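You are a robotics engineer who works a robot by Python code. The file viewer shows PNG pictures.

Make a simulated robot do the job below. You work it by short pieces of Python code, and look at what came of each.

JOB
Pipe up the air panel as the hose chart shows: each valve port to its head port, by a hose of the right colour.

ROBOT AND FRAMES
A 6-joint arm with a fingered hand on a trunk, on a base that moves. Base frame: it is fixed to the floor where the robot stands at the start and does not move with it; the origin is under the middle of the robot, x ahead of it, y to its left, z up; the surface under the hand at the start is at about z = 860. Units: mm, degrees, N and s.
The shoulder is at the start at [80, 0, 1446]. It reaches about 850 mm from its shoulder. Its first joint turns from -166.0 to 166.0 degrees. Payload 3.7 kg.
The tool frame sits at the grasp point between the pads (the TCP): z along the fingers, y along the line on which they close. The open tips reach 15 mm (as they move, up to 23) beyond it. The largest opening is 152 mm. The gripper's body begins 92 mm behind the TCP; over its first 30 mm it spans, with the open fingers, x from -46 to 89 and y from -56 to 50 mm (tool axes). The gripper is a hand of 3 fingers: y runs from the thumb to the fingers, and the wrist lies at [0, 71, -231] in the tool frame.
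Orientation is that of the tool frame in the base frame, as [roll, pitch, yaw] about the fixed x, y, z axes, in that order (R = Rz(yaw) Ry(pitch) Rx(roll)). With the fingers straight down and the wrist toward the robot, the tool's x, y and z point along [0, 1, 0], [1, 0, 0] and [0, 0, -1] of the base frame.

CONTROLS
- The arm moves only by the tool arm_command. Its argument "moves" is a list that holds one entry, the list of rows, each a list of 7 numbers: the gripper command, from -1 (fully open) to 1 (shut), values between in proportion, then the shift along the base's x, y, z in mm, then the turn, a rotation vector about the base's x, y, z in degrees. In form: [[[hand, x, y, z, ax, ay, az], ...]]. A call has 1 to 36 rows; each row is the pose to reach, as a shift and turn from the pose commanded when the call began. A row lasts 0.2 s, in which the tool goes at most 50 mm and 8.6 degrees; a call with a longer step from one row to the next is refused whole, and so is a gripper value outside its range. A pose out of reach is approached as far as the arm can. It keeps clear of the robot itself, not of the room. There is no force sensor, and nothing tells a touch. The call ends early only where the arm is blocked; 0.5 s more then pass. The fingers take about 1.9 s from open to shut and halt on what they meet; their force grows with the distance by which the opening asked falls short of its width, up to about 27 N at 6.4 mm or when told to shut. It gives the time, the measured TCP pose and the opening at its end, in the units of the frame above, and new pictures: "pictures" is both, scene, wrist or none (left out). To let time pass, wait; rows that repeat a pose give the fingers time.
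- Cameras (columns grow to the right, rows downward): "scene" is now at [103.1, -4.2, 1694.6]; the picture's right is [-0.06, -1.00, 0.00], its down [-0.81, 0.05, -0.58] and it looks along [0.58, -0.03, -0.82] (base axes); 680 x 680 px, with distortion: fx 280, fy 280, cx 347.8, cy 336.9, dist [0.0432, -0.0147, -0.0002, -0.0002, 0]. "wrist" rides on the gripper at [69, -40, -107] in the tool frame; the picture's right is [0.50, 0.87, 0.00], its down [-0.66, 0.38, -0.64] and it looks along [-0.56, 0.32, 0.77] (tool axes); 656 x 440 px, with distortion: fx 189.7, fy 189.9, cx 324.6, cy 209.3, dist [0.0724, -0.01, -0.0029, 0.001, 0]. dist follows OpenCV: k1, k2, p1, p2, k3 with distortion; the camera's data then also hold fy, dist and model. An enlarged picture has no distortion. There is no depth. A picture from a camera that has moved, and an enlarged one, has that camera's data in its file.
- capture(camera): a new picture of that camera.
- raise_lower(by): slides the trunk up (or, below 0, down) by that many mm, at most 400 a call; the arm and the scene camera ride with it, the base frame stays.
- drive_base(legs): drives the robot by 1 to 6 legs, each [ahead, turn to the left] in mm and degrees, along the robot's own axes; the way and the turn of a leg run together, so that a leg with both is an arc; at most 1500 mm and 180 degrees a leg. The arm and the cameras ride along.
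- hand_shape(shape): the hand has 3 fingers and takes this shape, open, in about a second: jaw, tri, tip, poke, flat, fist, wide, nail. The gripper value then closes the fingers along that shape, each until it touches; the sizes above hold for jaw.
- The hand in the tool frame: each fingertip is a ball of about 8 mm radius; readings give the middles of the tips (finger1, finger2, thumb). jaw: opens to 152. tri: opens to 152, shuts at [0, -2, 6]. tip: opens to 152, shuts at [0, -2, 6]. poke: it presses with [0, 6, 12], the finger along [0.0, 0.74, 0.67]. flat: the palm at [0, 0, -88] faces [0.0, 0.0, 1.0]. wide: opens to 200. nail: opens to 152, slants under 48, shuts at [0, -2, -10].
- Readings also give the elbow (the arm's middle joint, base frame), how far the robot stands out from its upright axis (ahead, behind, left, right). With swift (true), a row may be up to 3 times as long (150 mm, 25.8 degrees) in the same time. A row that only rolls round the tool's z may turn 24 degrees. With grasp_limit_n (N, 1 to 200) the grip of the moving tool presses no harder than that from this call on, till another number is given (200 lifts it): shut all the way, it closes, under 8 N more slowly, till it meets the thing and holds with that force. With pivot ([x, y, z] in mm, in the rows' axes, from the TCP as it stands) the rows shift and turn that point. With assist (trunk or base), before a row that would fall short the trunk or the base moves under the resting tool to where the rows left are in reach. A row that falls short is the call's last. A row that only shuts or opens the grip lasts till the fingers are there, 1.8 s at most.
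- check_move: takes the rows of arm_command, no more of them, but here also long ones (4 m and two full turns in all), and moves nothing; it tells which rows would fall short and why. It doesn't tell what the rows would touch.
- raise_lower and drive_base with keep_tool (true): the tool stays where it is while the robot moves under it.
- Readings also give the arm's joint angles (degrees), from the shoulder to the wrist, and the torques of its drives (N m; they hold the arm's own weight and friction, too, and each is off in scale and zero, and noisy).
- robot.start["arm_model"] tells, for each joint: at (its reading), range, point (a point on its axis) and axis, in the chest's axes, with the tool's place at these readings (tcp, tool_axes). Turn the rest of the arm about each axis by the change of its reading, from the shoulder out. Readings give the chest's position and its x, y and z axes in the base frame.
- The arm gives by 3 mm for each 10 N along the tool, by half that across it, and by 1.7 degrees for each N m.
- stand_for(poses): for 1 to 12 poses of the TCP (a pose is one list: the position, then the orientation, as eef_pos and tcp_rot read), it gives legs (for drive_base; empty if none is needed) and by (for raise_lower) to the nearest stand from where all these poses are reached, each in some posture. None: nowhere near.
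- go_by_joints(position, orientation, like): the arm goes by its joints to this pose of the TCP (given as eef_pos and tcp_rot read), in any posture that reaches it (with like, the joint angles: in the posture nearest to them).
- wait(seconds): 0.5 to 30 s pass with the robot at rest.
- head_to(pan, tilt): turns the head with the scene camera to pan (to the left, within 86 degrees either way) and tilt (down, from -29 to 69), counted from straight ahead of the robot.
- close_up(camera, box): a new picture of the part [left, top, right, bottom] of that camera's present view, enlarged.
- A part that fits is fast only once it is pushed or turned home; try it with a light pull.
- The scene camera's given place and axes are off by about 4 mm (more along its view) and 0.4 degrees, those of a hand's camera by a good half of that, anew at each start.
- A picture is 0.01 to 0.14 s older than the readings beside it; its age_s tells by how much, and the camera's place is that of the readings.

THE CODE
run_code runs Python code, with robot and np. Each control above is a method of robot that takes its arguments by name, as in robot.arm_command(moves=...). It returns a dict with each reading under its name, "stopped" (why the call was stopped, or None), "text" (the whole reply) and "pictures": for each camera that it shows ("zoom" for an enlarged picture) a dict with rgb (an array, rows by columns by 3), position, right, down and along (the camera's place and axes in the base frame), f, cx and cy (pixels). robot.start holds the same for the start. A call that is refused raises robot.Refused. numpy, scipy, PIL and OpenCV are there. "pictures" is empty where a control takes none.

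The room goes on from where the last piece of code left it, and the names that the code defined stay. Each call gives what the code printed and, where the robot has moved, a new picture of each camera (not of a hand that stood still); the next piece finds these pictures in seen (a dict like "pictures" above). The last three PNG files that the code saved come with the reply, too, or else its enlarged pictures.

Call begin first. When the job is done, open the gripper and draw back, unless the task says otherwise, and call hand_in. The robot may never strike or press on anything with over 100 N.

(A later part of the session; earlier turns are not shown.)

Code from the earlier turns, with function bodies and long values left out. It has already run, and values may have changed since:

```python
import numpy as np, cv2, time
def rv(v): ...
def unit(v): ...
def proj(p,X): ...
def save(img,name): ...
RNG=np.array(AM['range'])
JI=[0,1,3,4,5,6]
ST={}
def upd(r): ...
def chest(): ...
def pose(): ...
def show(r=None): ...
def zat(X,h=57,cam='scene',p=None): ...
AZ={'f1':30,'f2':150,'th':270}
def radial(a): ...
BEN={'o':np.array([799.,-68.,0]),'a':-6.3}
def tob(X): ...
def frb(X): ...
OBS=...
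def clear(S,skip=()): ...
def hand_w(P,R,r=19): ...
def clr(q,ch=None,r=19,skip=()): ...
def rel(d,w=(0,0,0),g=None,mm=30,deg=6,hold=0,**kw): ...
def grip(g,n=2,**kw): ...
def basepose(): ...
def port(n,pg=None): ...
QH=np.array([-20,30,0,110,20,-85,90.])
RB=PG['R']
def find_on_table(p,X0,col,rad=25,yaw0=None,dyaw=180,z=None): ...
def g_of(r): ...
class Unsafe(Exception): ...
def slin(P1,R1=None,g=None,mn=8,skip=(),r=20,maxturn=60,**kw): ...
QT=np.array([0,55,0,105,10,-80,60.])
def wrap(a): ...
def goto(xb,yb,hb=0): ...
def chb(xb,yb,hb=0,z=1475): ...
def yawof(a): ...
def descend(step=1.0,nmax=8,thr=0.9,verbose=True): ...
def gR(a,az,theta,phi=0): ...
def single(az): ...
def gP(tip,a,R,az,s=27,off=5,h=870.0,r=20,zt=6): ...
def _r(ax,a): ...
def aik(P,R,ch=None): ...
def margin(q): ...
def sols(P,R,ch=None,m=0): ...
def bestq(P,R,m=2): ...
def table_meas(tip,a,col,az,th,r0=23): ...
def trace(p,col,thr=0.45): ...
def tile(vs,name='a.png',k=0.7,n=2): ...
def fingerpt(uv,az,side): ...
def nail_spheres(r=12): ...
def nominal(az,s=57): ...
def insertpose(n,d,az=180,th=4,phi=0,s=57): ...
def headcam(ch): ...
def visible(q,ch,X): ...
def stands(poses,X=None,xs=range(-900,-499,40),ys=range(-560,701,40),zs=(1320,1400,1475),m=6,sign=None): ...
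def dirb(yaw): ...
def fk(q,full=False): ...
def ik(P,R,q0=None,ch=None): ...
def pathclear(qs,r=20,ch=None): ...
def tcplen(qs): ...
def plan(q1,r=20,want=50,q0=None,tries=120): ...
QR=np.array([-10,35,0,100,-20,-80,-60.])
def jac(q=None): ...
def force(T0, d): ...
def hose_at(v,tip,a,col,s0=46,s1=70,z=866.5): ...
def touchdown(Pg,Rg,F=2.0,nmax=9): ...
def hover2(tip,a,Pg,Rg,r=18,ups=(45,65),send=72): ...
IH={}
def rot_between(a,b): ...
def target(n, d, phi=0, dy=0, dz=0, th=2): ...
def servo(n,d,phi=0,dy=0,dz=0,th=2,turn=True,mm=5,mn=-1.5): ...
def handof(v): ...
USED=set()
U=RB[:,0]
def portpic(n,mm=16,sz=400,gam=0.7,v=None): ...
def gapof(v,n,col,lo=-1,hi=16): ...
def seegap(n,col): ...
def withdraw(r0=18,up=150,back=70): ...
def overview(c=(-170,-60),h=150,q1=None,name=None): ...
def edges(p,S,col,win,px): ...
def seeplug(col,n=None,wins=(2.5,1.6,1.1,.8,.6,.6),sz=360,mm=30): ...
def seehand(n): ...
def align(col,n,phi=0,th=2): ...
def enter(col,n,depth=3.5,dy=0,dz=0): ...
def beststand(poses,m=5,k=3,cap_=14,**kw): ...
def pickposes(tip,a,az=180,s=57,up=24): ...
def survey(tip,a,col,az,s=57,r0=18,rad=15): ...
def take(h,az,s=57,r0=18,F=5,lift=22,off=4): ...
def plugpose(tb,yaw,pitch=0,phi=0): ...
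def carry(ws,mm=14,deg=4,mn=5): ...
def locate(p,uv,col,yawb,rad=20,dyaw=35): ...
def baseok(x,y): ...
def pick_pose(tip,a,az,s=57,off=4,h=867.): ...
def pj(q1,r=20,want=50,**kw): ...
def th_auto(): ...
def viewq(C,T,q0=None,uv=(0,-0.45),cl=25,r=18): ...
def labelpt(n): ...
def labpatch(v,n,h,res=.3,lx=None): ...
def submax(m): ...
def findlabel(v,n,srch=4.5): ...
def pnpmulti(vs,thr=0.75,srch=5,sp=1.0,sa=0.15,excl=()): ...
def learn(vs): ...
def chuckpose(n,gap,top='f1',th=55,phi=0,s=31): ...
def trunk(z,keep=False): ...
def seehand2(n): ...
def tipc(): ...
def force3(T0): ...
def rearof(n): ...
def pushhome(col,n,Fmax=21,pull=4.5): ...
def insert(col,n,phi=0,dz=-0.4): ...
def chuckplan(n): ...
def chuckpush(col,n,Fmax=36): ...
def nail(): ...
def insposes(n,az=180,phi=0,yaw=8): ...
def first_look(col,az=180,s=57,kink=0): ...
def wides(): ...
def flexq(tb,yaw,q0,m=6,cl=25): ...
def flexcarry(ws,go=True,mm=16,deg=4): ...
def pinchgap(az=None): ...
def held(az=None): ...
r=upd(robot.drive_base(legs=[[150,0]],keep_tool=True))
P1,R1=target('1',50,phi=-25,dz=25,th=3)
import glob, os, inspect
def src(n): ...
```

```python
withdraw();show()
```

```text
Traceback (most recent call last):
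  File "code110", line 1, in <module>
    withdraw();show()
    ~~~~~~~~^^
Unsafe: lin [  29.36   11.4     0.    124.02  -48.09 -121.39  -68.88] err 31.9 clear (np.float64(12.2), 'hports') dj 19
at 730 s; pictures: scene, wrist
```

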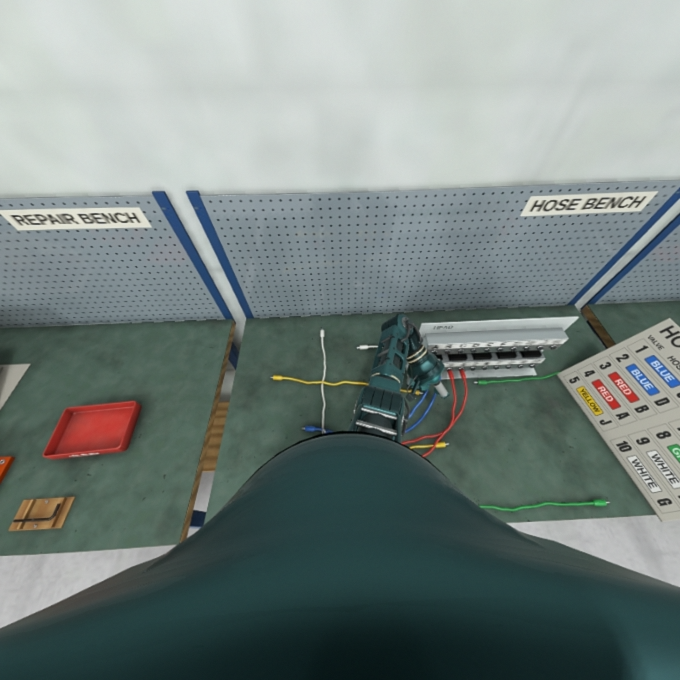

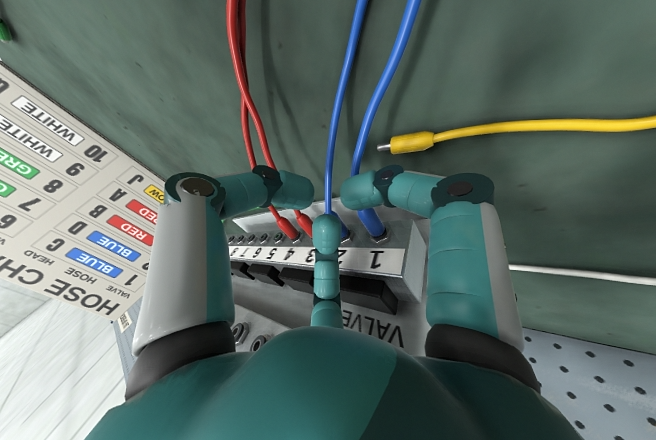

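```python
show()
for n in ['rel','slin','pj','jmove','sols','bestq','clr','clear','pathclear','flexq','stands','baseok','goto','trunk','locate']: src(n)
```

```text
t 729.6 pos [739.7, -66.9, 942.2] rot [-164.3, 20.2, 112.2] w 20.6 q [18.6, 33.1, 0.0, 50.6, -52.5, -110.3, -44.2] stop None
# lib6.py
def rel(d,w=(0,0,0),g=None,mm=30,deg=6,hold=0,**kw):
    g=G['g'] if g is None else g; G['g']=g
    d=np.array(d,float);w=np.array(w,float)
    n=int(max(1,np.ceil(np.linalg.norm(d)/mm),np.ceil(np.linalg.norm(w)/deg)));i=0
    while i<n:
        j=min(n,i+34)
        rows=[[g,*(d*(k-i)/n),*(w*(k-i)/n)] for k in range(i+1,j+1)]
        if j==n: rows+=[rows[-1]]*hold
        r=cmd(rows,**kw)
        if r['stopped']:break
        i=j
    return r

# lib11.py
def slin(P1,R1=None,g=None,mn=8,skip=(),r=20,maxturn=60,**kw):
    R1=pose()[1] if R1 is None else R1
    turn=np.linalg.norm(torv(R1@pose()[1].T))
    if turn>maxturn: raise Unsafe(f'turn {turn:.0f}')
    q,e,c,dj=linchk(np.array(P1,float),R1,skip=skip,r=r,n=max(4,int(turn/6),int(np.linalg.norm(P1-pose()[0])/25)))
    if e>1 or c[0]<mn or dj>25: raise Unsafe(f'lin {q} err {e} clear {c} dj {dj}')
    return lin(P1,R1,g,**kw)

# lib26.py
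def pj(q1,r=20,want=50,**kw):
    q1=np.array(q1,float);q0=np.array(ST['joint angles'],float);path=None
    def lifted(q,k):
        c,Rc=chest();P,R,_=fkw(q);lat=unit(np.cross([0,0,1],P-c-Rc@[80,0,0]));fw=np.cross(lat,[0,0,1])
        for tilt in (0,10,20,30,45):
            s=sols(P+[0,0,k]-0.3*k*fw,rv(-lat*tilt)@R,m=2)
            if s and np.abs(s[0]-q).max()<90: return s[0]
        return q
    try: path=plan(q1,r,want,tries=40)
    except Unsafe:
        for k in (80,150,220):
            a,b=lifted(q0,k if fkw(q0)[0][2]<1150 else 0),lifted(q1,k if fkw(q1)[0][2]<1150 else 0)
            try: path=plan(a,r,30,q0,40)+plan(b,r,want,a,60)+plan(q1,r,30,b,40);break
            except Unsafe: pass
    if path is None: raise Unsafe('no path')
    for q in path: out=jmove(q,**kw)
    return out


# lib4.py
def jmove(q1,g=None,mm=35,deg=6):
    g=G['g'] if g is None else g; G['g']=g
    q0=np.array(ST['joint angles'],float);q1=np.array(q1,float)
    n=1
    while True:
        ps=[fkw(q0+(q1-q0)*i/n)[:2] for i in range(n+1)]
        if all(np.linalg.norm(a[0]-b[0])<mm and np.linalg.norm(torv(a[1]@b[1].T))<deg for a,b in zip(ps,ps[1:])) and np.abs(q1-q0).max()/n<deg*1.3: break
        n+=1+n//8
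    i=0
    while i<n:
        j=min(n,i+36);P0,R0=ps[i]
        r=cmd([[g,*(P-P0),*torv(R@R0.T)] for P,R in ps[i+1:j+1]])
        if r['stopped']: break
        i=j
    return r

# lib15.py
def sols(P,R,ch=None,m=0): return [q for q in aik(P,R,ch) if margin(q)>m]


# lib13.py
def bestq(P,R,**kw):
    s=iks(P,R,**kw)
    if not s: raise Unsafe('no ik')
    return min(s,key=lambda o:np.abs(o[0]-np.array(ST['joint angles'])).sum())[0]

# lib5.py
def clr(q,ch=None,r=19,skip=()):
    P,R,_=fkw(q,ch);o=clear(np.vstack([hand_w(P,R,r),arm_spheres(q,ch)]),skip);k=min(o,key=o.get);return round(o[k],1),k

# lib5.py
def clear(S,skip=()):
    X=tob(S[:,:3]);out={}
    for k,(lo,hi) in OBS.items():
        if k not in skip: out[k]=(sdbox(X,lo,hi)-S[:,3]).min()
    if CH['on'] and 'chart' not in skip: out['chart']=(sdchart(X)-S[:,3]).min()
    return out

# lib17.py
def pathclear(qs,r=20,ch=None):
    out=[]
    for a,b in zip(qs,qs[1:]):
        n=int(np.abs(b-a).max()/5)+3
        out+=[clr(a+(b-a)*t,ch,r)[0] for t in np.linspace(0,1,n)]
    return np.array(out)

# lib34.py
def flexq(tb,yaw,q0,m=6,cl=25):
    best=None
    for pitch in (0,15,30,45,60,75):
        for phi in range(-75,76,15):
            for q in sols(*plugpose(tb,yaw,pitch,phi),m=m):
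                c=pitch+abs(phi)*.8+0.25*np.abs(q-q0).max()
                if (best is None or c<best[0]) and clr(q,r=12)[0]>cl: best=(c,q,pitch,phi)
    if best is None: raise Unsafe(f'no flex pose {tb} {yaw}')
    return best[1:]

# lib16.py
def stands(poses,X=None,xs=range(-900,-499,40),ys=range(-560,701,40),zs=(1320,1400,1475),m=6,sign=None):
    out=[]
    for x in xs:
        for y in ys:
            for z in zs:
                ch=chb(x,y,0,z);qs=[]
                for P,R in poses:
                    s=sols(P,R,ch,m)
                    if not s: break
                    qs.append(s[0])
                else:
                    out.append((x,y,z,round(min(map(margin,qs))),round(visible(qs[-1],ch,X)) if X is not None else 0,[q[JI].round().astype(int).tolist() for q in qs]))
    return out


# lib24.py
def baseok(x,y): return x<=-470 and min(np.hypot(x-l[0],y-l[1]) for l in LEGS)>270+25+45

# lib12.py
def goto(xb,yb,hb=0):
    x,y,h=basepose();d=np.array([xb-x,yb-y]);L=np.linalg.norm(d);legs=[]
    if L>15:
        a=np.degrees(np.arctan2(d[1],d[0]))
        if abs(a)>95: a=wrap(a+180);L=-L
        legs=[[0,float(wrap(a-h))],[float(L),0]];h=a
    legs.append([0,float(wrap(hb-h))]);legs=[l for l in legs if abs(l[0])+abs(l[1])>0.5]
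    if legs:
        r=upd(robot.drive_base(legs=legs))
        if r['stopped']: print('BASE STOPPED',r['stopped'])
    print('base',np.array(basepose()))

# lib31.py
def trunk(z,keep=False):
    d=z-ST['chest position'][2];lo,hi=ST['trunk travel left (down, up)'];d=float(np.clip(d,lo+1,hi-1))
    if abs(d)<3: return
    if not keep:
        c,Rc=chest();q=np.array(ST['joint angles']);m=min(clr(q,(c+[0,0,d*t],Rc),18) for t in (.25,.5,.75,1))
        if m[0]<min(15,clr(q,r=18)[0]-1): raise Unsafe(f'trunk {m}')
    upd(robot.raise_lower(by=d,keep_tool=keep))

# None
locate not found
at 730 s; pictures: none, as the robot has not moved
```

```python
print(OBS, QR, QT, QH, RNG[JI], basepose(), ST['chest position'], ST['trunk travel left (down, up)'])
U=RB[:,0]
def withdraw(r0=18,opened=False):
    U=RB[:,0]
    if not opened:
        grip(g_of(r0),n=3,grasp_limit_n=200)
        rel(-4*U+[0,0,6],mm=4);rel(-8*U+[0,0,18],mm=7)
    P,R=pose();c,Rc=chest();lat=unit(np.cross([0,0,1],P-c-Rc@[80,0,0]))
    for up,back in ((150,70),(110,50),(80,35),(50,25)):
        for tilt in (0,10,20,30):
            try: slin(P-back*U+[0,0,up],rv(-lat*tilt)@R,r=r0,mn=3,mm=25);return
            except Unsafe as e: err=e
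    raise err
withdraw(opened=True);show()
```

```text
{'table': ([-392, -3000, 820], [300, 3000, 860]), 'peg': ([295, -3000, 860], [340, 3000, 1430]), 'plate': ([50, -386, 860], [60, 44, 1110]), 'hblock': ([8, -366, np.float64(1011.3482129948306)], [52, 24, np.float64(1067.3482129948306)]), 'vblock': ([8, -366, np.float64(901.3482129948306)], [52, 24, np.float64(957.3482129948306)]), 'foot': ([0, -386, 860], [122, 44, 864.5]), 'coil': ([18, -355, np.float64(952.3482129948306)], [52, 13, np.float64(984.3482129948306)]), 'hports': ([0, -352, np.float64(1022.3482129948306)], [12, 10, np.float64(1042.3482129948306)]), 'vports': ([0, -352, np.float64(912.3482129948306)], [12, 10, np.float64(932.3482129948306)]), 'brace1': ([58, -368, 860], [118, 26, 940]), 'brace2': ([58, -368, 860], [95, 26, 1060])} [-10.  35.   0. 100. -20. -80. -60.] [  0.  55.   0. 105.  10. -80.  60.] [-20.  30.   0. 110.  20. -85.  90.] [[-164.  164.]
 [ -66.  124.]
 [   2.  147.]
 [-164.  164.]
 [-115.   55.]
 [-172.  172.]] (np.float64(-506.9942995916586), np.float64(274.35184356627195), np.float64(-0.24085979182806927)) [330.7, 263.5, 1462.6] [-823.0, 17.0]
t 731.2 pos [690.8, -61.6, 1051.5] rot [178.8, 46.9, 102.5] w 20.6 q [16.4, 8.6, 0.0, 106.7, -63.8, -112.5, -47.0] stop None
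at 731 s; pictures: scene, wrist
```

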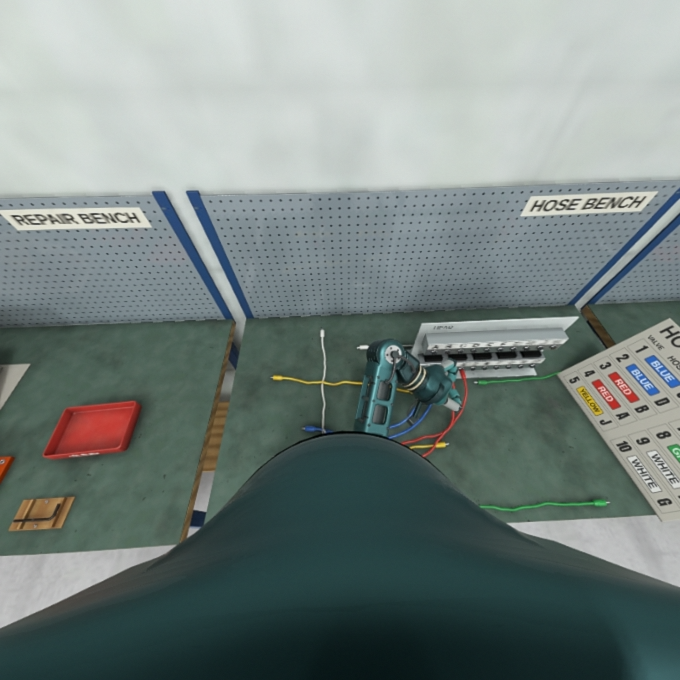

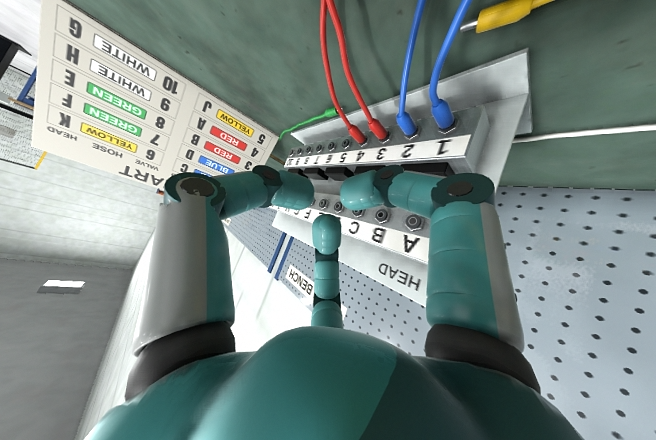

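```python
pj(QR,r=18)
upd(robot.drive_base(legs=[[-250,0]]));print(basepose())
v=overview((-180,190),130)
from PIL import Image
def ortho(p,xr=(-450,260),yr=(-700,620),res=1.0,z=866,name='o.png'):
    # top view of the bench, robot at the bottom
    xs=np.arange(xr[1],xr[0],-res);ys=np.arange(yr[1],yr[0],-res)
    Xg,Yg=np.meshgrid(xs,ys,indexing='ij');Q=np.stack([Xg.ravel(),Yg.ravel(),np.full(Xg.size,z)],1)
    W=frb([0,0,0])[None,:]*[1,1,0]+Q@RB.T
    u=proj(p,W).reshape(len(xs),len(ys),2).astype(np.float32)
    im=cv2.remap(p['rgb'],u[...,0],u[...,1],cv2.INTER_CUBIC)
    for x in range(-400,300,100):
        if xr[0]<x<xr[1]:
            i=int((xr[1]-x)/res);cv2.line(im,(0,i),(12,i),(255,255,255),1);cv2.putText(im,str(x),(14,i+4),0,.4,(255,255,255),1)
    for y in range(-700,700,100):
        if yr[0]<y<yr[1]:
            j=int((yr[1]-y)/res);cv2.line(im,(j,0),(j,12),(255,255,255),1);cv2.putText(im,str(y),(j-14,26),0,.4,(255,255,255),1)
            for x in range(-400,300,100):
                if xr[0]<x<xr[1]: cv2.circle(im,(j,int((xr[1]-x)/res)),1,(255,255,255),-1)
    if name: Image.fromarray(im).save(name)
    return im
print(frb([0,0,0]),frb([0,0,866]))
_=ortho(v,(-470,120),(-250,620),1.0)
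```

```text
(np.float64(-753.2477212065294), np.float64(272.19955572105357), np.float64(-0.5408597918280691))
[798.82 -67.36   0.  ] [798.82 -67.36 866.  ]
at 743 s; pictures: scene, wrist, o.png
```

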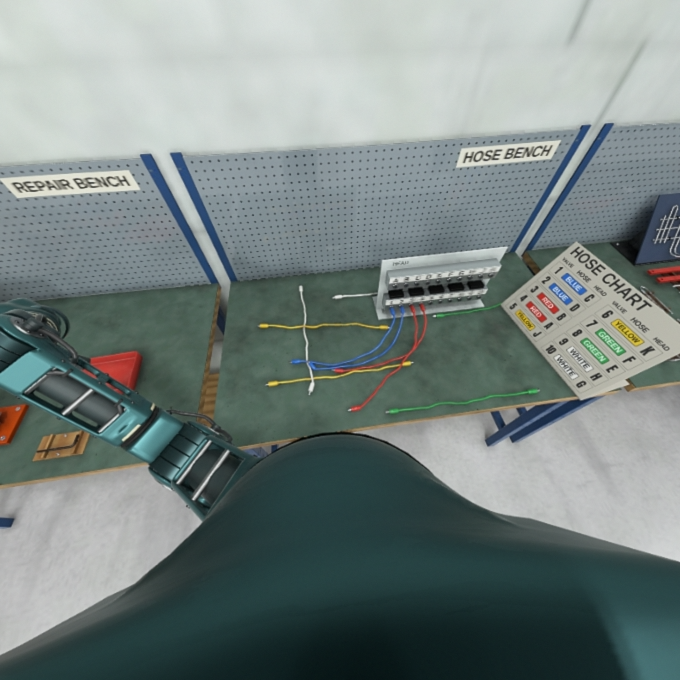

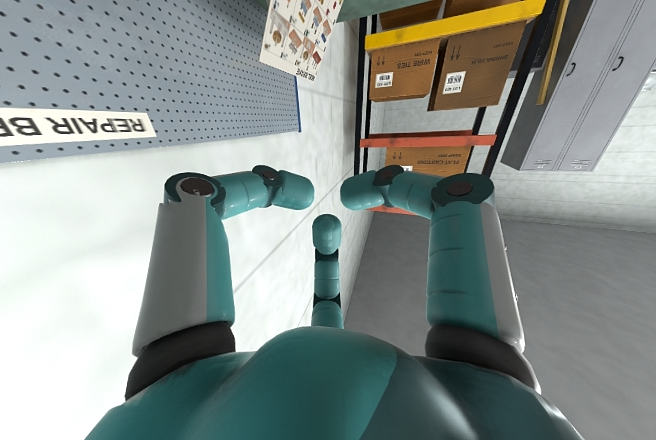

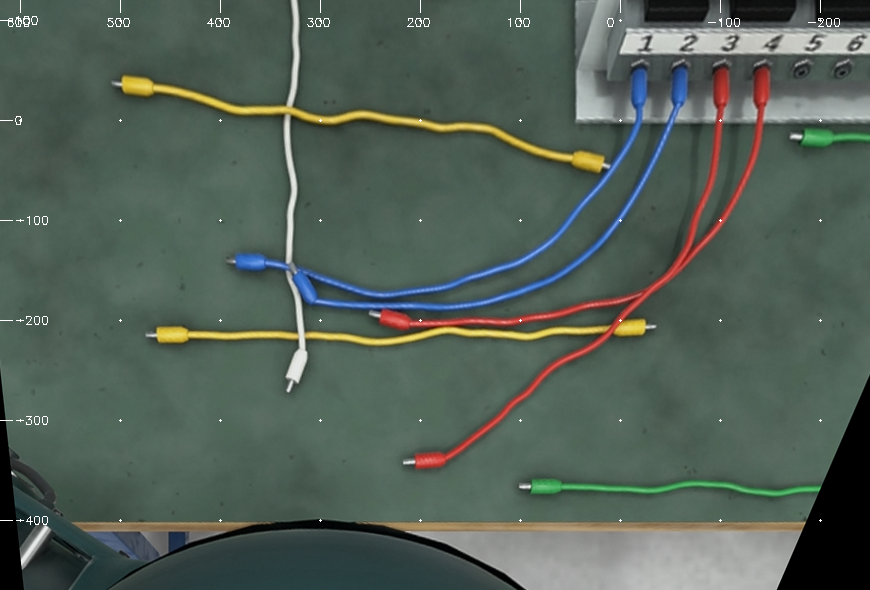

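```python
z1=zat(frb([-130,-50,880]),36)
q,e=viewq(frb([-190,-170,1030]),frb([-140,-50,880]),q0=QR);print(q.round(),e,clr(q))
Image.fromarray(z1['rgb']).save('a.png')
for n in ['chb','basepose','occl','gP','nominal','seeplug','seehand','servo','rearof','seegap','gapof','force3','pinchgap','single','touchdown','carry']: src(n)
```

```text
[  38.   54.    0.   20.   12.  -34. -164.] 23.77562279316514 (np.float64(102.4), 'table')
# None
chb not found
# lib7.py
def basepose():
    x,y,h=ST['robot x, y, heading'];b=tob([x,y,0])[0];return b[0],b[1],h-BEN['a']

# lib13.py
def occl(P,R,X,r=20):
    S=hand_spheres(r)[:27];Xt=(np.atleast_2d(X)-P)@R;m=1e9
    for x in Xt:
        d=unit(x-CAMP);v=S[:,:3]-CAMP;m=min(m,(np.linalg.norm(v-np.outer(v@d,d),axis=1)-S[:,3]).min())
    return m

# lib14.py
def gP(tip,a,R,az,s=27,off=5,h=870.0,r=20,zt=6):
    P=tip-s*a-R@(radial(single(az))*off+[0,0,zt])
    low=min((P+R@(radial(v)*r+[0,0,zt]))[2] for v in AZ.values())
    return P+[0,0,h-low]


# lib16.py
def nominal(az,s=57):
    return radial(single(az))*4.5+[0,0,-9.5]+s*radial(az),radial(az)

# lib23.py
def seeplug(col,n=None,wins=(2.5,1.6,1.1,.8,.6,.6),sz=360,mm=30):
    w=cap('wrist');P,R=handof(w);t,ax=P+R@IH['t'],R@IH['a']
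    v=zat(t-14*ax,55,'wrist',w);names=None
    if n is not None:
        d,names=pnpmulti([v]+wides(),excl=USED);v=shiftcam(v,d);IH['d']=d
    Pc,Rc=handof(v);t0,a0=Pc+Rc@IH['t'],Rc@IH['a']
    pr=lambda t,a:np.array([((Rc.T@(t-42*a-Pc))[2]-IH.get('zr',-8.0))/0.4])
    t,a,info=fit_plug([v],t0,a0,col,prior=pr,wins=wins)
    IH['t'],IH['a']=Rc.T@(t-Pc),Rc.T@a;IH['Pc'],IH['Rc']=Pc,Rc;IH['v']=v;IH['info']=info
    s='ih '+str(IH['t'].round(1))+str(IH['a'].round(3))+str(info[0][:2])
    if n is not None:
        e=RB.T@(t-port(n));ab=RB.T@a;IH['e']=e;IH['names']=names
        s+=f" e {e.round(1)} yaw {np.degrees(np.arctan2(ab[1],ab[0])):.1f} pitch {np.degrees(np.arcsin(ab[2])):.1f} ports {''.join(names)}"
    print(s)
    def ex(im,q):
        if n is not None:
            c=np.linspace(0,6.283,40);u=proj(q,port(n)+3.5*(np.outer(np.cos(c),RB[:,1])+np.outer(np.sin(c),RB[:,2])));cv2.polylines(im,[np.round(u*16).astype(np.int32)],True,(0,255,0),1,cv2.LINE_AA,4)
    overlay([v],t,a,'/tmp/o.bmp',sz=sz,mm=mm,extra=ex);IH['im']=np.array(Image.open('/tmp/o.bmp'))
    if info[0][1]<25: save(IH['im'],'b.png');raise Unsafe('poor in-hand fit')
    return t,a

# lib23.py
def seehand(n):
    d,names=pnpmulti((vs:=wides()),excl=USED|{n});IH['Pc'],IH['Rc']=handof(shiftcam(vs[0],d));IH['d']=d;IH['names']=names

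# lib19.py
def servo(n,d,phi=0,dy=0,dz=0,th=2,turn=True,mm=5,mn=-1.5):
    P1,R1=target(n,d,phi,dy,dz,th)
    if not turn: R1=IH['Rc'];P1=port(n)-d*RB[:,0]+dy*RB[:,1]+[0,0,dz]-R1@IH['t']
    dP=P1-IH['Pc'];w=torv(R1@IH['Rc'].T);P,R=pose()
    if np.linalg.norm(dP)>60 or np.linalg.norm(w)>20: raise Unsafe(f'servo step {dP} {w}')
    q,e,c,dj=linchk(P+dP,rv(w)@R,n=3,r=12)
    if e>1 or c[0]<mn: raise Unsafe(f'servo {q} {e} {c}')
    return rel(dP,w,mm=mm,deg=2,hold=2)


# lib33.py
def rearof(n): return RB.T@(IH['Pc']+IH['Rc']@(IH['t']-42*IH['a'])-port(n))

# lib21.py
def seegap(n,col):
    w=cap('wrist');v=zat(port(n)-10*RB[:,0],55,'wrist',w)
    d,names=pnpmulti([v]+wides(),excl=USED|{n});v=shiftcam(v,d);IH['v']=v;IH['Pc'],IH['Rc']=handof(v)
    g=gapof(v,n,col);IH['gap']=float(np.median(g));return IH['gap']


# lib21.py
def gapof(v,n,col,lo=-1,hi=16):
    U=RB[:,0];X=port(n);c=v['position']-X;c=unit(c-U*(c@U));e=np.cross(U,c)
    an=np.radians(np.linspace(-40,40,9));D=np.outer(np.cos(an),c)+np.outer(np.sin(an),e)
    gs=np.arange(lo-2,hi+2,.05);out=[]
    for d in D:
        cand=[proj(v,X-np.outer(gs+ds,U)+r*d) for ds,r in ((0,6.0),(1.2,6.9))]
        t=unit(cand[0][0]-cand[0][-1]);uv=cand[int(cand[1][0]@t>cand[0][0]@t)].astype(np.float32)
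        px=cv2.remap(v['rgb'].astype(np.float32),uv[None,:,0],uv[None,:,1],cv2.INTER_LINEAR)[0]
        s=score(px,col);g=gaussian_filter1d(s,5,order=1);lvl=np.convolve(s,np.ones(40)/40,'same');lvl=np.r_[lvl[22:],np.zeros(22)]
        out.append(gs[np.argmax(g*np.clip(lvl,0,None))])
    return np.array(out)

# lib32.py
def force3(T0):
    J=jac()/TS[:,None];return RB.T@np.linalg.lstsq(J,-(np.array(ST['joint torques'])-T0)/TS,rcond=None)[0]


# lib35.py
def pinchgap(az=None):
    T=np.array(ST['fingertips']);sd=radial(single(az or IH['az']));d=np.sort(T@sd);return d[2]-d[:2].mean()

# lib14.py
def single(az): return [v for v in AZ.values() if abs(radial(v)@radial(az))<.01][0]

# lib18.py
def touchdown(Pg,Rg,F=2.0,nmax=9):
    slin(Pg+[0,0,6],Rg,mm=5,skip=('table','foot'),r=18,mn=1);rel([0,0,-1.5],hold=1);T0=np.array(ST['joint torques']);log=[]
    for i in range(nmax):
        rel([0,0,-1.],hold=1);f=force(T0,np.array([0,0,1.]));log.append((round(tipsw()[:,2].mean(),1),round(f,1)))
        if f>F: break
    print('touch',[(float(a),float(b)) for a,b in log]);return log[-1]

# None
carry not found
at 743 s; pictures: a.png
```

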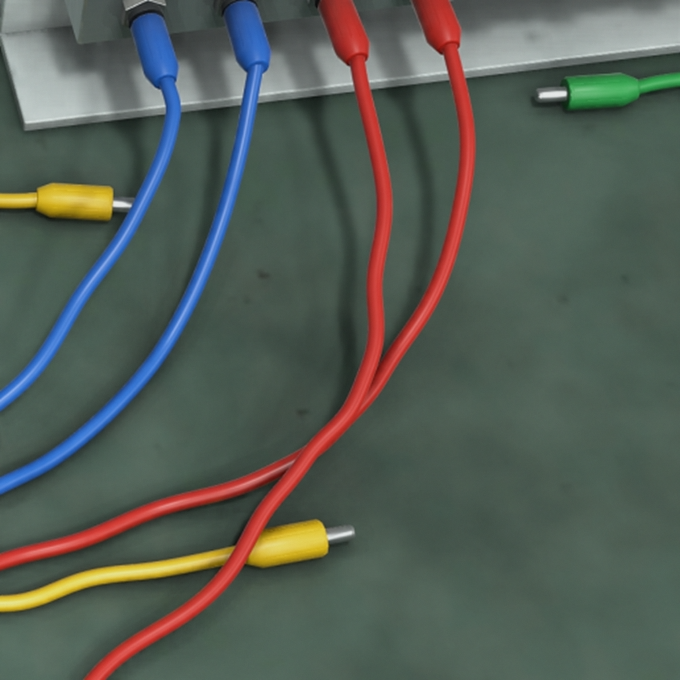

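```python
print(AZ,port('B'),port('3'))
z=zat(frb([-335,180,866]),40)
tip,a,sc=find_on_table(z,frb([-342,195,867]),'red',rad=20,yaw0=90+BEN['a'],dyaw=25);print(tob(tip),yawof(a)-BEN['a'],sc)
h=hose_at(z,tip,a,'red');print(tob(h[0]),yawof(h[1])-BEN['a'])
Image.fromarray(z['rgb']).save('a.png')
import time
for az,phi in ((180,0),(120,0),(120,-25)):
    t0=time.time()
    o=beststand(pickposes(h[0]+42*h[1],h[1],az,up=50)+insposes('B',az,phi),m=4,xs=range(-870,-469,40),ys=range(-400,600,50))
    print(az,phi,time.time()-t0)
    for s in o: print('  ',s)
    print([ {k:round(x) for k,x in clear(hand_w(P,R,8)).items() if x<30} for P,R in [insertpose('B',-11.7,az,3,phi)]])
```

```text
{'f1': 30, 'f2': 150, 'th': 270} [ 794.21 -105.08 1032.35] [ 789.61 -142.8   922.35]
[[-345.34  216.69  867.  ]] 101.0 0.84
[[-338.93  175.16  866.5 ]] 125.73840086114684
180 0 0.37665510177612305
   (-670, 200, 1410, 21, 0, [[22, -14, 115, 34, -79, 122], [22, -13, 125, 33, -89, 129], [19, 40, 75, -34, -92, -125], [17, 56, 42, -36, -79, -113]])
   (-630, 250, 1410, 17, 0, [[39, -16, 117, 38, -89, 108], [39, -14, 126, 39, -98, 115], [27, 37, 81, -31, -91, -132], [23, 50, 54, -33, -81, -122]])
   (-630, 250, 1478, 19, 0, [[39, -15, 101, 39, -78, 99], [39, -16, 113, 39, -86, 106], [27, 34, 72, -32, -80, -126], [23, 50, 39, -35, -69, -113]])
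[{'hblock': -1, 'hports': 4}]
120 0 0.2771623134613037
[{'hblock': -1, 'hports': 4}]
120 -25 0.2597482204437256
[{'hblock': 2, 'hports': 9}]
at 743 s; pictures: a.png
```

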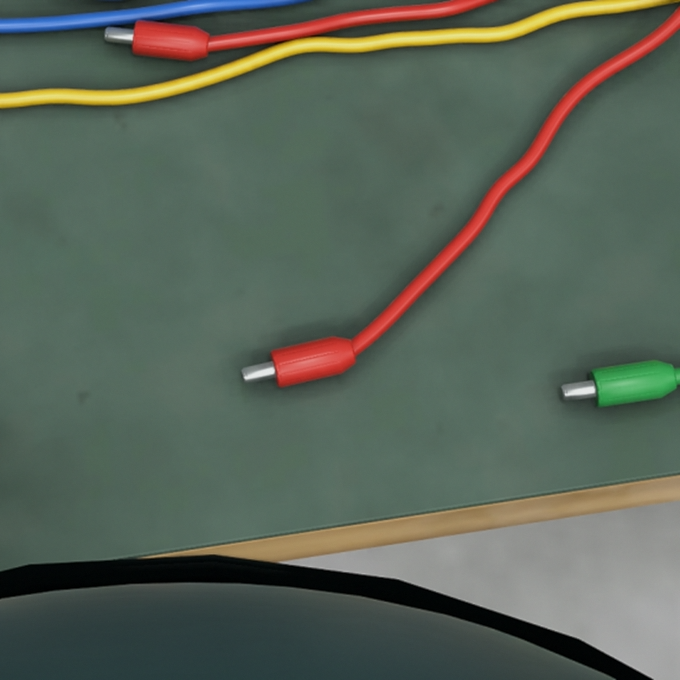

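```python
code='''
def stand2(poses,turn,m=4,k=4,cap_=14,xs=range(-870,-469,30),ys=range(-480,720,40),zs=(1340,1410,1478)):
    # turn: wanted change of the plug's yaw from the first pose to the last
    x0,y0,_=basepose();o=[]
    for s in stands(poses,m=m,xs=xs,ys=ys,zs=zs):
        if not baseok(s[0],s[1]): continue
        qa,qb=s[5][0],s[5][-1]
        if abs((qb[5]-qa[5])+turn)<120: o.append(s)
    o.sort(key=lambda s:-min(s[3],cap_)+np.hypot(s[0]-x0,s[1]-y0)/120);return o[:k]
def yb(a): return wrap(yawof(a)-BEN['a'])
'''
open('lib36.py','w').write(code);exec(code)
for s in stand2(pickposes(h[0]+42*h[1],h[1],180,up=50)+insposes('B',180,0,yaw=20),-126): print(s)
for s in stand2(pickposes(h[0]+42*h[1],h[1],120,up=50)+insposes('B',120,-25,yaw=20),-126): print(s)
for s in stand2(pickposes(h[0]+42*h[1],h[1],120,up=50)+insposes('B',120,0,yaw=20),-126): print(s)
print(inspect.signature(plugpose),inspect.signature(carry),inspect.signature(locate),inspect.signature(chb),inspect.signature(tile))
```

```text
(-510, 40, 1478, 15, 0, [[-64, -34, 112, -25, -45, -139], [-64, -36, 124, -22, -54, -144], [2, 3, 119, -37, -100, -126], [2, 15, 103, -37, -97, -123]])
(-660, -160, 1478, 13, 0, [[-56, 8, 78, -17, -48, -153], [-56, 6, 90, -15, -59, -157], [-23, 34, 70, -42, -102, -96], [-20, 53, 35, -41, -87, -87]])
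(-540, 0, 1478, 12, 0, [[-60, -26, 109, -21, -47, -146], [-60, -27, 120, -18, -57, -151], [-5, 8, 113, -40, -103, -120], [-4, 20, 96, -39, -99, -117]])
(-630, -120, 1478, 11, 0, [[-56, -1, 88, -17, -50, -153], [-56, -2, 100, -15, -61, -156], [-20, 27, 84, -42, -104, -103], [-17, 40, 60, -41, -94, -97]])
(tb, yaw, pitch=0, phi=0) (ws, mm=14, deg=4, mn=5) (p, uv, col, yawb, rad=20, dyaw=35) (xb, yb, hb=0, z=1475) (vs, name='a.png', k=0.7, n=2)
at 743 s; pictures: none, as the robot has not moved
```

```python
pj(QR,r=18);goto(-650,-150,0);trunk(1478);nail()
tip,a,h=survey(tip,a,'red',180,rad=18);show()
```

```text
base [-638.69 -156.28    3.26]
grasp q [ -61.    6.    0.   80.  -35.  -64. -118.]
plug [485.83 190.17 866.82] b [-341.89  217.71  866.82] yaw 88.5 [(34, 74, 109)] 0.82
kink -31.1
t 763.2 pos [490.4, 172.4, 900.2] rot [179.7, 0.1, -86.1] w 20.6 q [-63.0, 12.3, 0.0, 81.3, -33.6, -71.6, -120.1] stop None
at 763 s; pictures: scene, wrist, b.png
```

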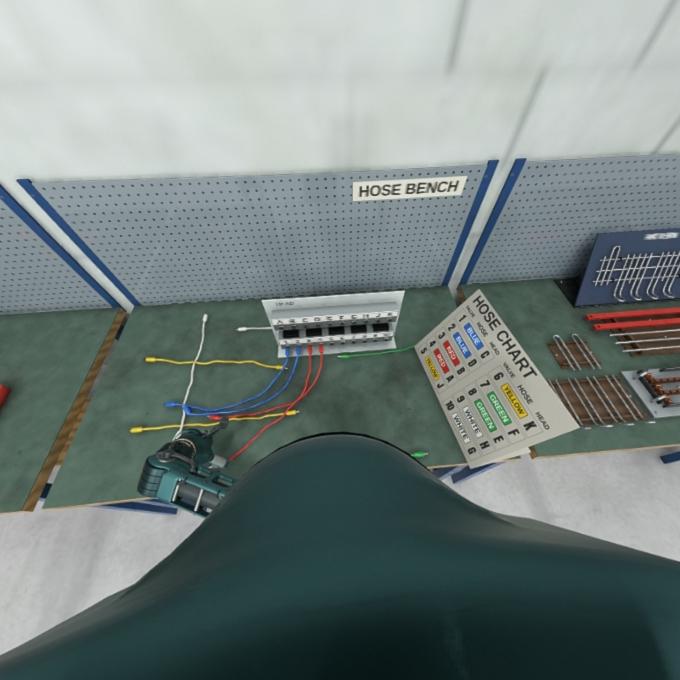

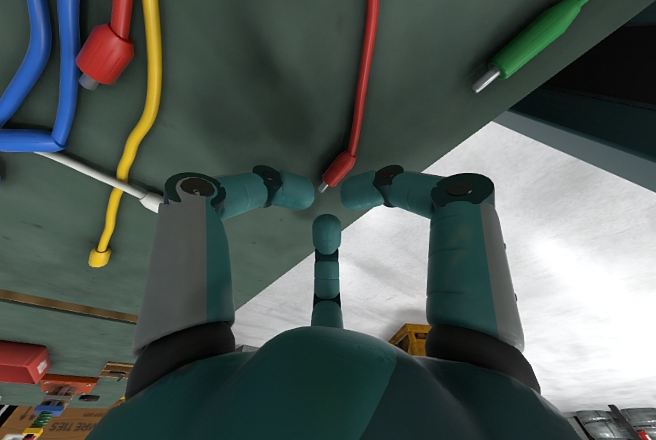

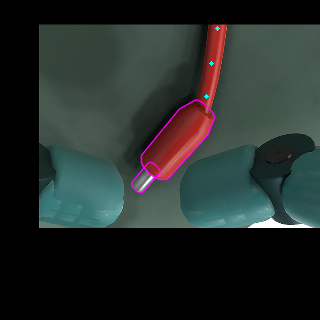

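```python
take(h,180);first_look('red',180,kink=20);show();save(IH['im'],'b.png')
print('kink now',np.degrees(np.arctan2(-IH['a'][1],-IH['a'][0])))
```

```text
touch [(869.6, -0.3), (871.1, -1.0), (868.0, -0.4), (868.1, -0.2), (868.3, 0.7), (868.3, 3.2)]
shut [[11.1, 6.0, -9.6], [-11.3, 5.5, -8.6], [-0.2, -11.7, -9.9]] 5.5
lifted [[9.0, 5.8, -10.1], [-9.9, 5.7, -9.7], [0.4, -11.4, -9.6]] 6.3
ih [-52.3 -18.5  19.1][-0.69 -0.33  0.64](0, 28)
t 772.9 pos [486.8, 132.1, 878.0] rot [179.9, 0.2, -60.2] w 5.4 q [-55.4, 2.8, 0.0, 88.7, -16.7, -54.8, -153.1] stop None
kink now 25.85687863953597
at 773 s; pictures: scene, wrist, b.png
```

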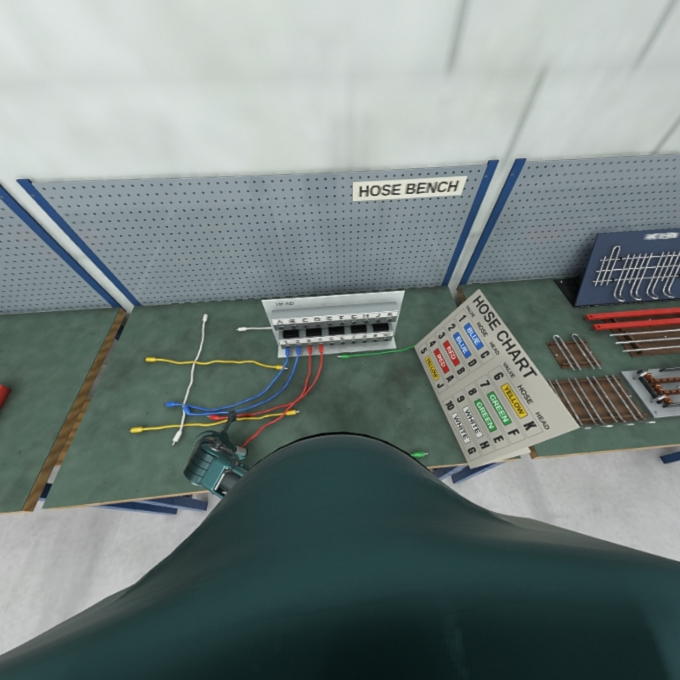

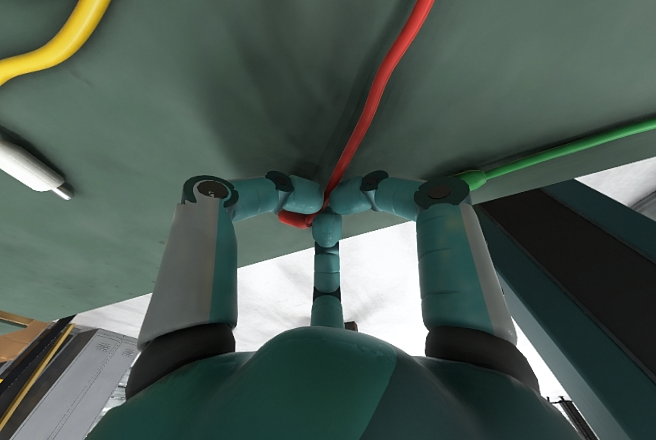

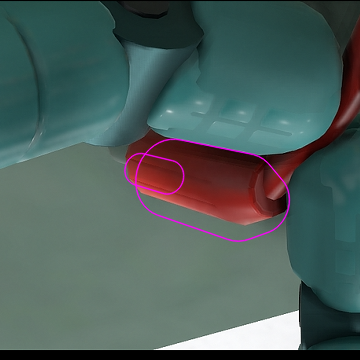

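```python
P,R=pose()
v1=zat(P+R@[-25,-10,-8],70,'wrist')
rel([0,0,60],mm=12,hold=1);P,R=pose()
v2=zat(P+R@[-25,-10,-8],70,'wrist');v3=zat(P,40,'scene')
tile([v1,v2,v3],k=.8,n=2);print(ST['fingertips'])
```

```text
Traceback (most recent call last):
  File "code119", line 5, in <module>
    tile([v1,v2,v3],k=.8,n=2);print(ST['fingertips'])
    ~~~~^^^^^^^^^^^^^^^^^^^^^
  File "code60", line 15, in tile
    save(np.vstack([np.hstack(ims[i:i+n]) for i in range(0,len(ims),n)]),name)
                    ~~~~~~~~~^^^^^^^^^^^^
ValueError: all the input array dimensions except for the concatenation axis must match exactly, but along dimension 0, the array at index 0 has size 544 and the array at index 1 has size 355
at 774 s; pictures: scene, wrist, 1210_zoom.png, 1213_zoom.png, 1215_zoom.png
```

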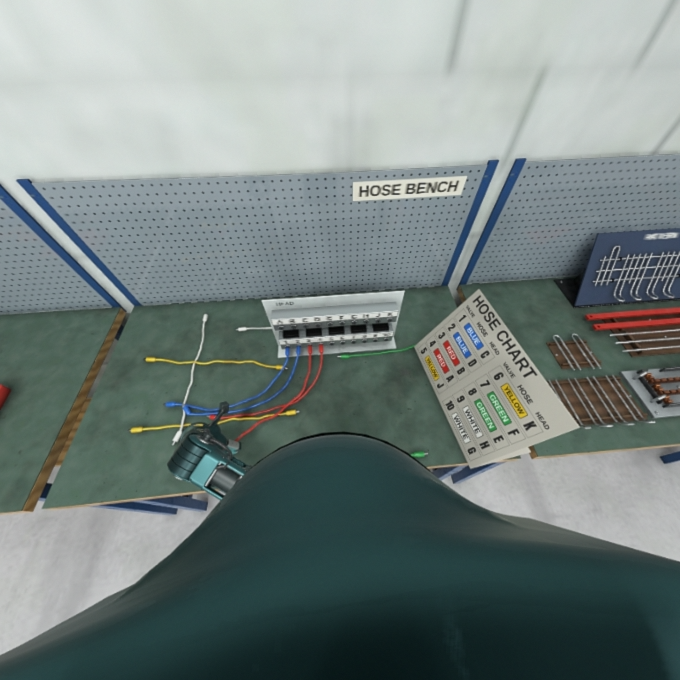

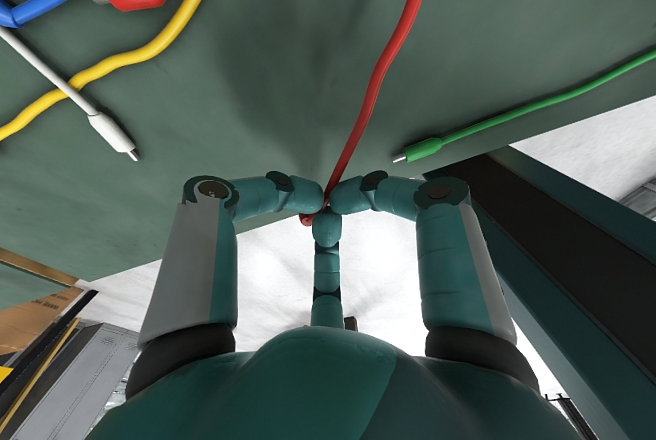

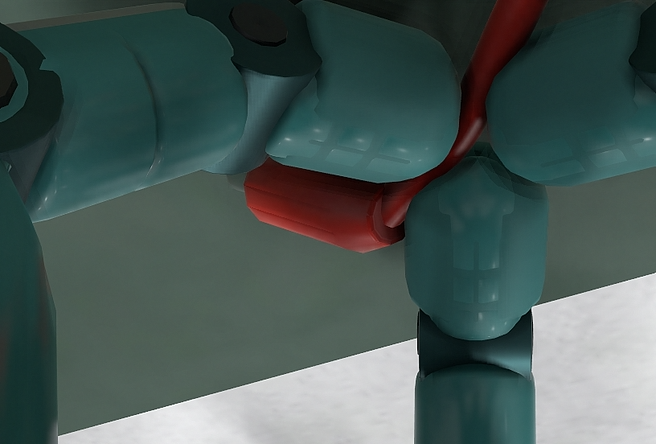

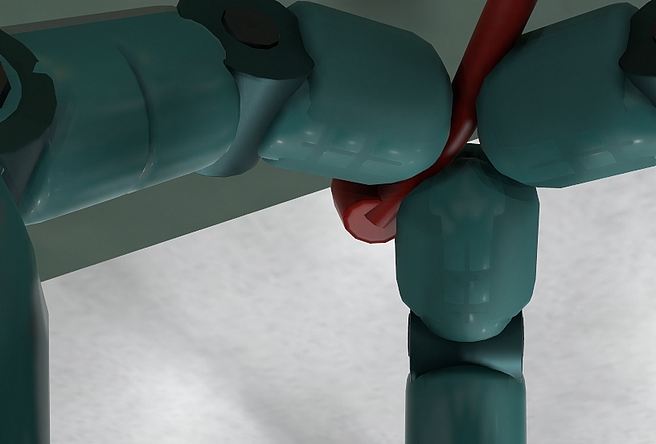

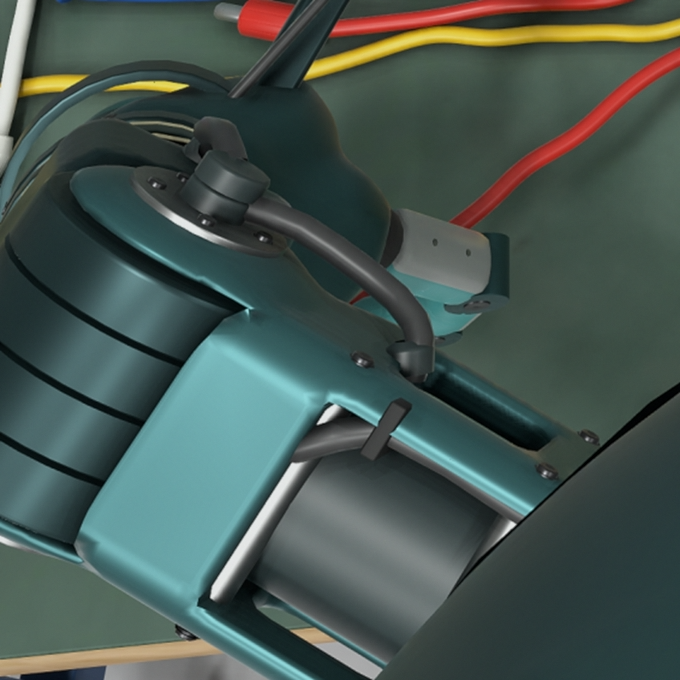

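```python
def toolpt(v,uv,zt):
    P,R=handof(v);d=v['along']+v['right']*(uv[0]-v['cx'])/v['f']+v['down']*(uv[1]-v['cy'])/v['f']
    o=R.T@(v['position']-P);d=R.T@d;return o+d*(zt-o[2])/d[2]
for k in ('along','right','down','position'): v1[k]=np.array(v1[k]);v2[k]=np.array(v2[k])
for z in (-10,-8,-5,-2):
    print(z,'rear2',toolpt(v2,(372,219),z).round(1),'rear1',toolpt(v1,(388,218),z).round(1),'front1',toolpt(v1,(252,190),z).round(1),'hose',toolpt(v2,(466,122),z).round(1),toolpt(v2,(405,188),z).round(1),toolpt(v2,(510,10),z).round(1))
print(ST['fingertips'])
import re
print([f for f in sorted(glob.glob('*'),key=os.path.getmtime)][-40:])
```

```text
-10 rear2 [-19.   -6.7 -10. ] rear1 [-18.7  -5.7 -10. ] front1 [-23.6 -25.  -10. ] hose [  3.4  -3.9 -10. ] [-11.2  -5.4 -10. ] [ 20.8  -8.  -10. ]
-8 rear2 [-20.8  -6.   -8. ] rear1 [-20.5  -5.   -8. ] front1 [-25.5 -24.6  -8. ] hose [ 2.1 -3.1 -8. ] [-12.8  -4.6  -8. ] [19.8 -7.3 -8. ]
-5 rear2 [-23.5  -4.9  -5. ] rear1 [-23.2  -3.8  -5. ] front1 [-28.3 -24.1  -5. ] hose [ 0.1 -1.9 -5. ] [-15.3  -3.5  -5. ] [18.4 -6.3 -5. ]
-2 rear2 [-26.2  -3.8  -2. ] rear1 [-25.9  -2.7  -2. ] front1 [-31.1 -23.5  -2. ] hose [-1.9 -0.8 -2. ] [-17.7  -2.3  -2. ] [17.  -5.2 -2. ]
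[[9.5, 5.1, -10.0], [-9.2, 4.9, -10.1], [0.4, -12.2, -9.4]]
['lib.py', 'lib2.py', 'lib3.py', 'lib4.py', 'lib5.py', 'lib6.py', 'lib7.py', 'lib8.py', 'lib9.py', 'lib10.py', 'lib11.py', 'lib12.py', 'lib13.py', 'lib14.py', 'lib15.py', 'lib16.py', 'lib17.py', 'lib18.py', 'lib19.py', 'lib20.py', 'lib22.py', 'lib25.py', 'lib26.py', 'lib27.py', 'lib28.py', 'lib29.py', 'lib30.py', 'lib31.py', 'lib32.py', 'lib23.py', 'lib21.py', 'lib35.py', 'lib34.py', 'lib24.py', 'lib33.py', 'o.png', 'a.png', 'lib36.py', 'b.png', 'pics']
at 774 s; pictures: none, as the robot has not moved
```

```python
code='''
def putdown(az=None,drag=22,zlow=858.5):
    az=az or IH['az'];P,R=pose();ah=R@radial(az);ah=unit([ah[0],ah[1],0])
    Rg=gR(ah,az,0,0);z0=zlow
    if P[2]>z0+40: slin(np.r_[P[:2],z0+40],Rg,mm=12,r=12,mn=1,skip=('table',))
    P=pose()[0];slin(np.r_[(P-drag*.6*ah)[:2],z0+4],Rg,mm=6,r=12,mn=1,skip=('table',))
    rel(-drag*.4*ah+[0,0,-3],mm=3,hold=1);v=zat(pose()[0]+Rg@[0,0,-8]+20*ah,70,'wrist')
    grip(g_of(18),n=3,grasp_limit_n=200);P=pose()[0];rel([0,0,25],mm=6,hold=1)
    return np.r_[(P+58*ah)[:2],867],ah,v
'''
open('lib37.py','w').write(code);exec(code)
tip,a,v=putdown();v2=zat(tip-34*a,70,'wrist');tile([v,v2],k=.8)
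print(tob(tip),yb(a))
```

```text
[[-355.87  189.87  867.  ]] 126.75914020817191
at 782 s; pictures: scene, wrist, a.png
```

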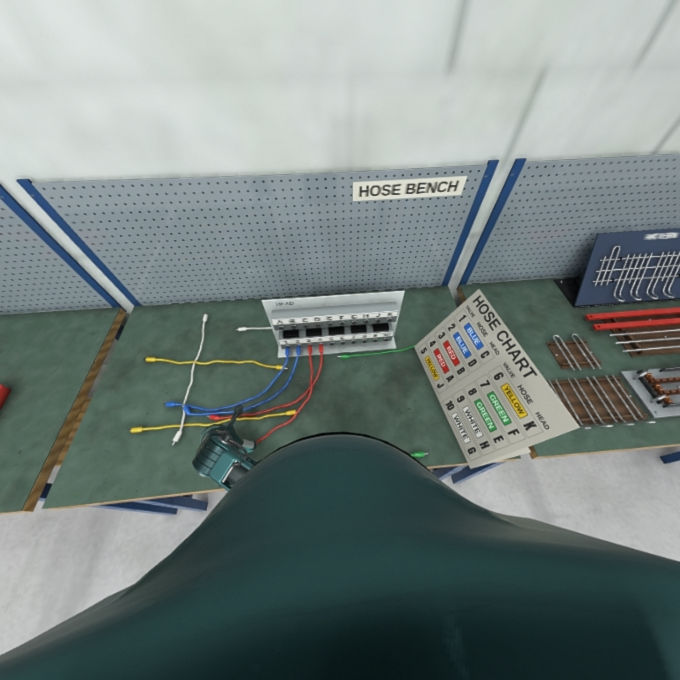

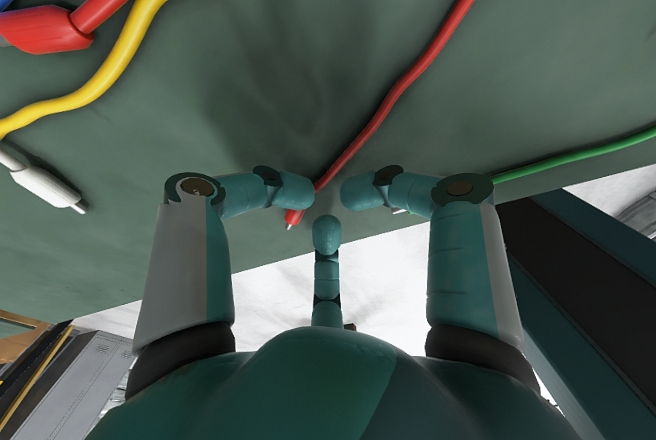

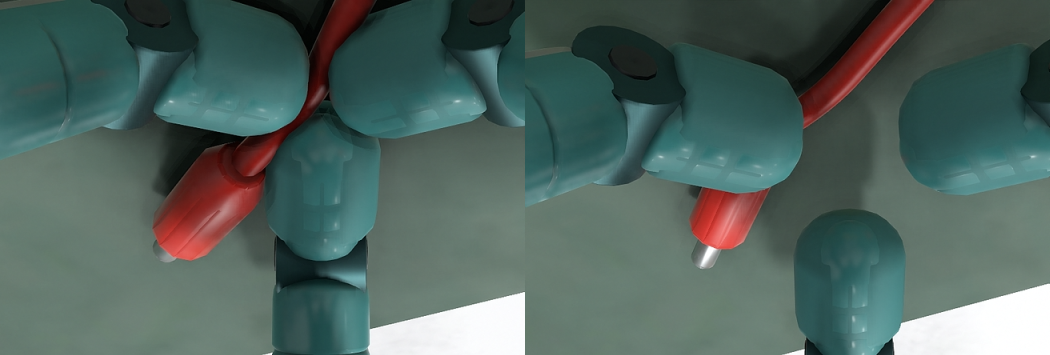

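```python
tip,a,h=survey(tip,a,'red',180,rad=18);print(tob(tip),yb(a),yb(h[1]))
def take2(h,az,s=57,r0=18,F=5,off=4,F2=9):
    Pg,Rg=pick_pose(h[0]+42*h[1],h[1],az,s,off=off);vs=[]
    def shot(): P,R=pose();vs.append(zat(P+R@(18*radial(az)+[0,0,-8]),60,'wrist'))
    slin(Pg+[0,0,22],Rg,g=g_of(r0),mm=15,r=r0,mn=1,skip=('table',));touchdown(Pg,Rg);shot()
    r=grip(1,n=2,grasp_limit_n=F);print('shut',r['fingertips'],r['grip_width']);shot()
    rel([0,0,10],mm=3.4);grip(1,n=2,grasp_limit_n=F2);shot()
    rel([0,0,40],mm=8,hold=2);shot();print('lifted',ST['fingertips'],ST['grip_width'])
    return vs
vs=take2(h,180,s=55);tile(vs,k=.7)
```

```text
grasp q [ -52.    2.    0.   86.  -16.  -50. -155.]
plug [474.29 165.98 867.32] b [-350.41  192.3   867.32] yaw 126.3 [(33, 73, 108)] 0.81
kink 21.6
[[-350.41  192.3   867.32]] 133.30275297766428 111.74873305718546
touch [(871.9, 0.9), (870.0, 0.4), (868.1, 0.4), (868.9, 0.9), (868.4, 3.4)]
shut [[10.8, 6.9, -9.3], [-10.8, 6.8, -8.8], [-1.2, -9.9, -8.6]] 4.6
lifted [[9.9, 6.0, -9.3], [-9.8, 5.6, -9.7], [-1.2, -9.9, -8.6]] 4.2
at 792 s; pictures: scene, wrist, b.png, a.png
```

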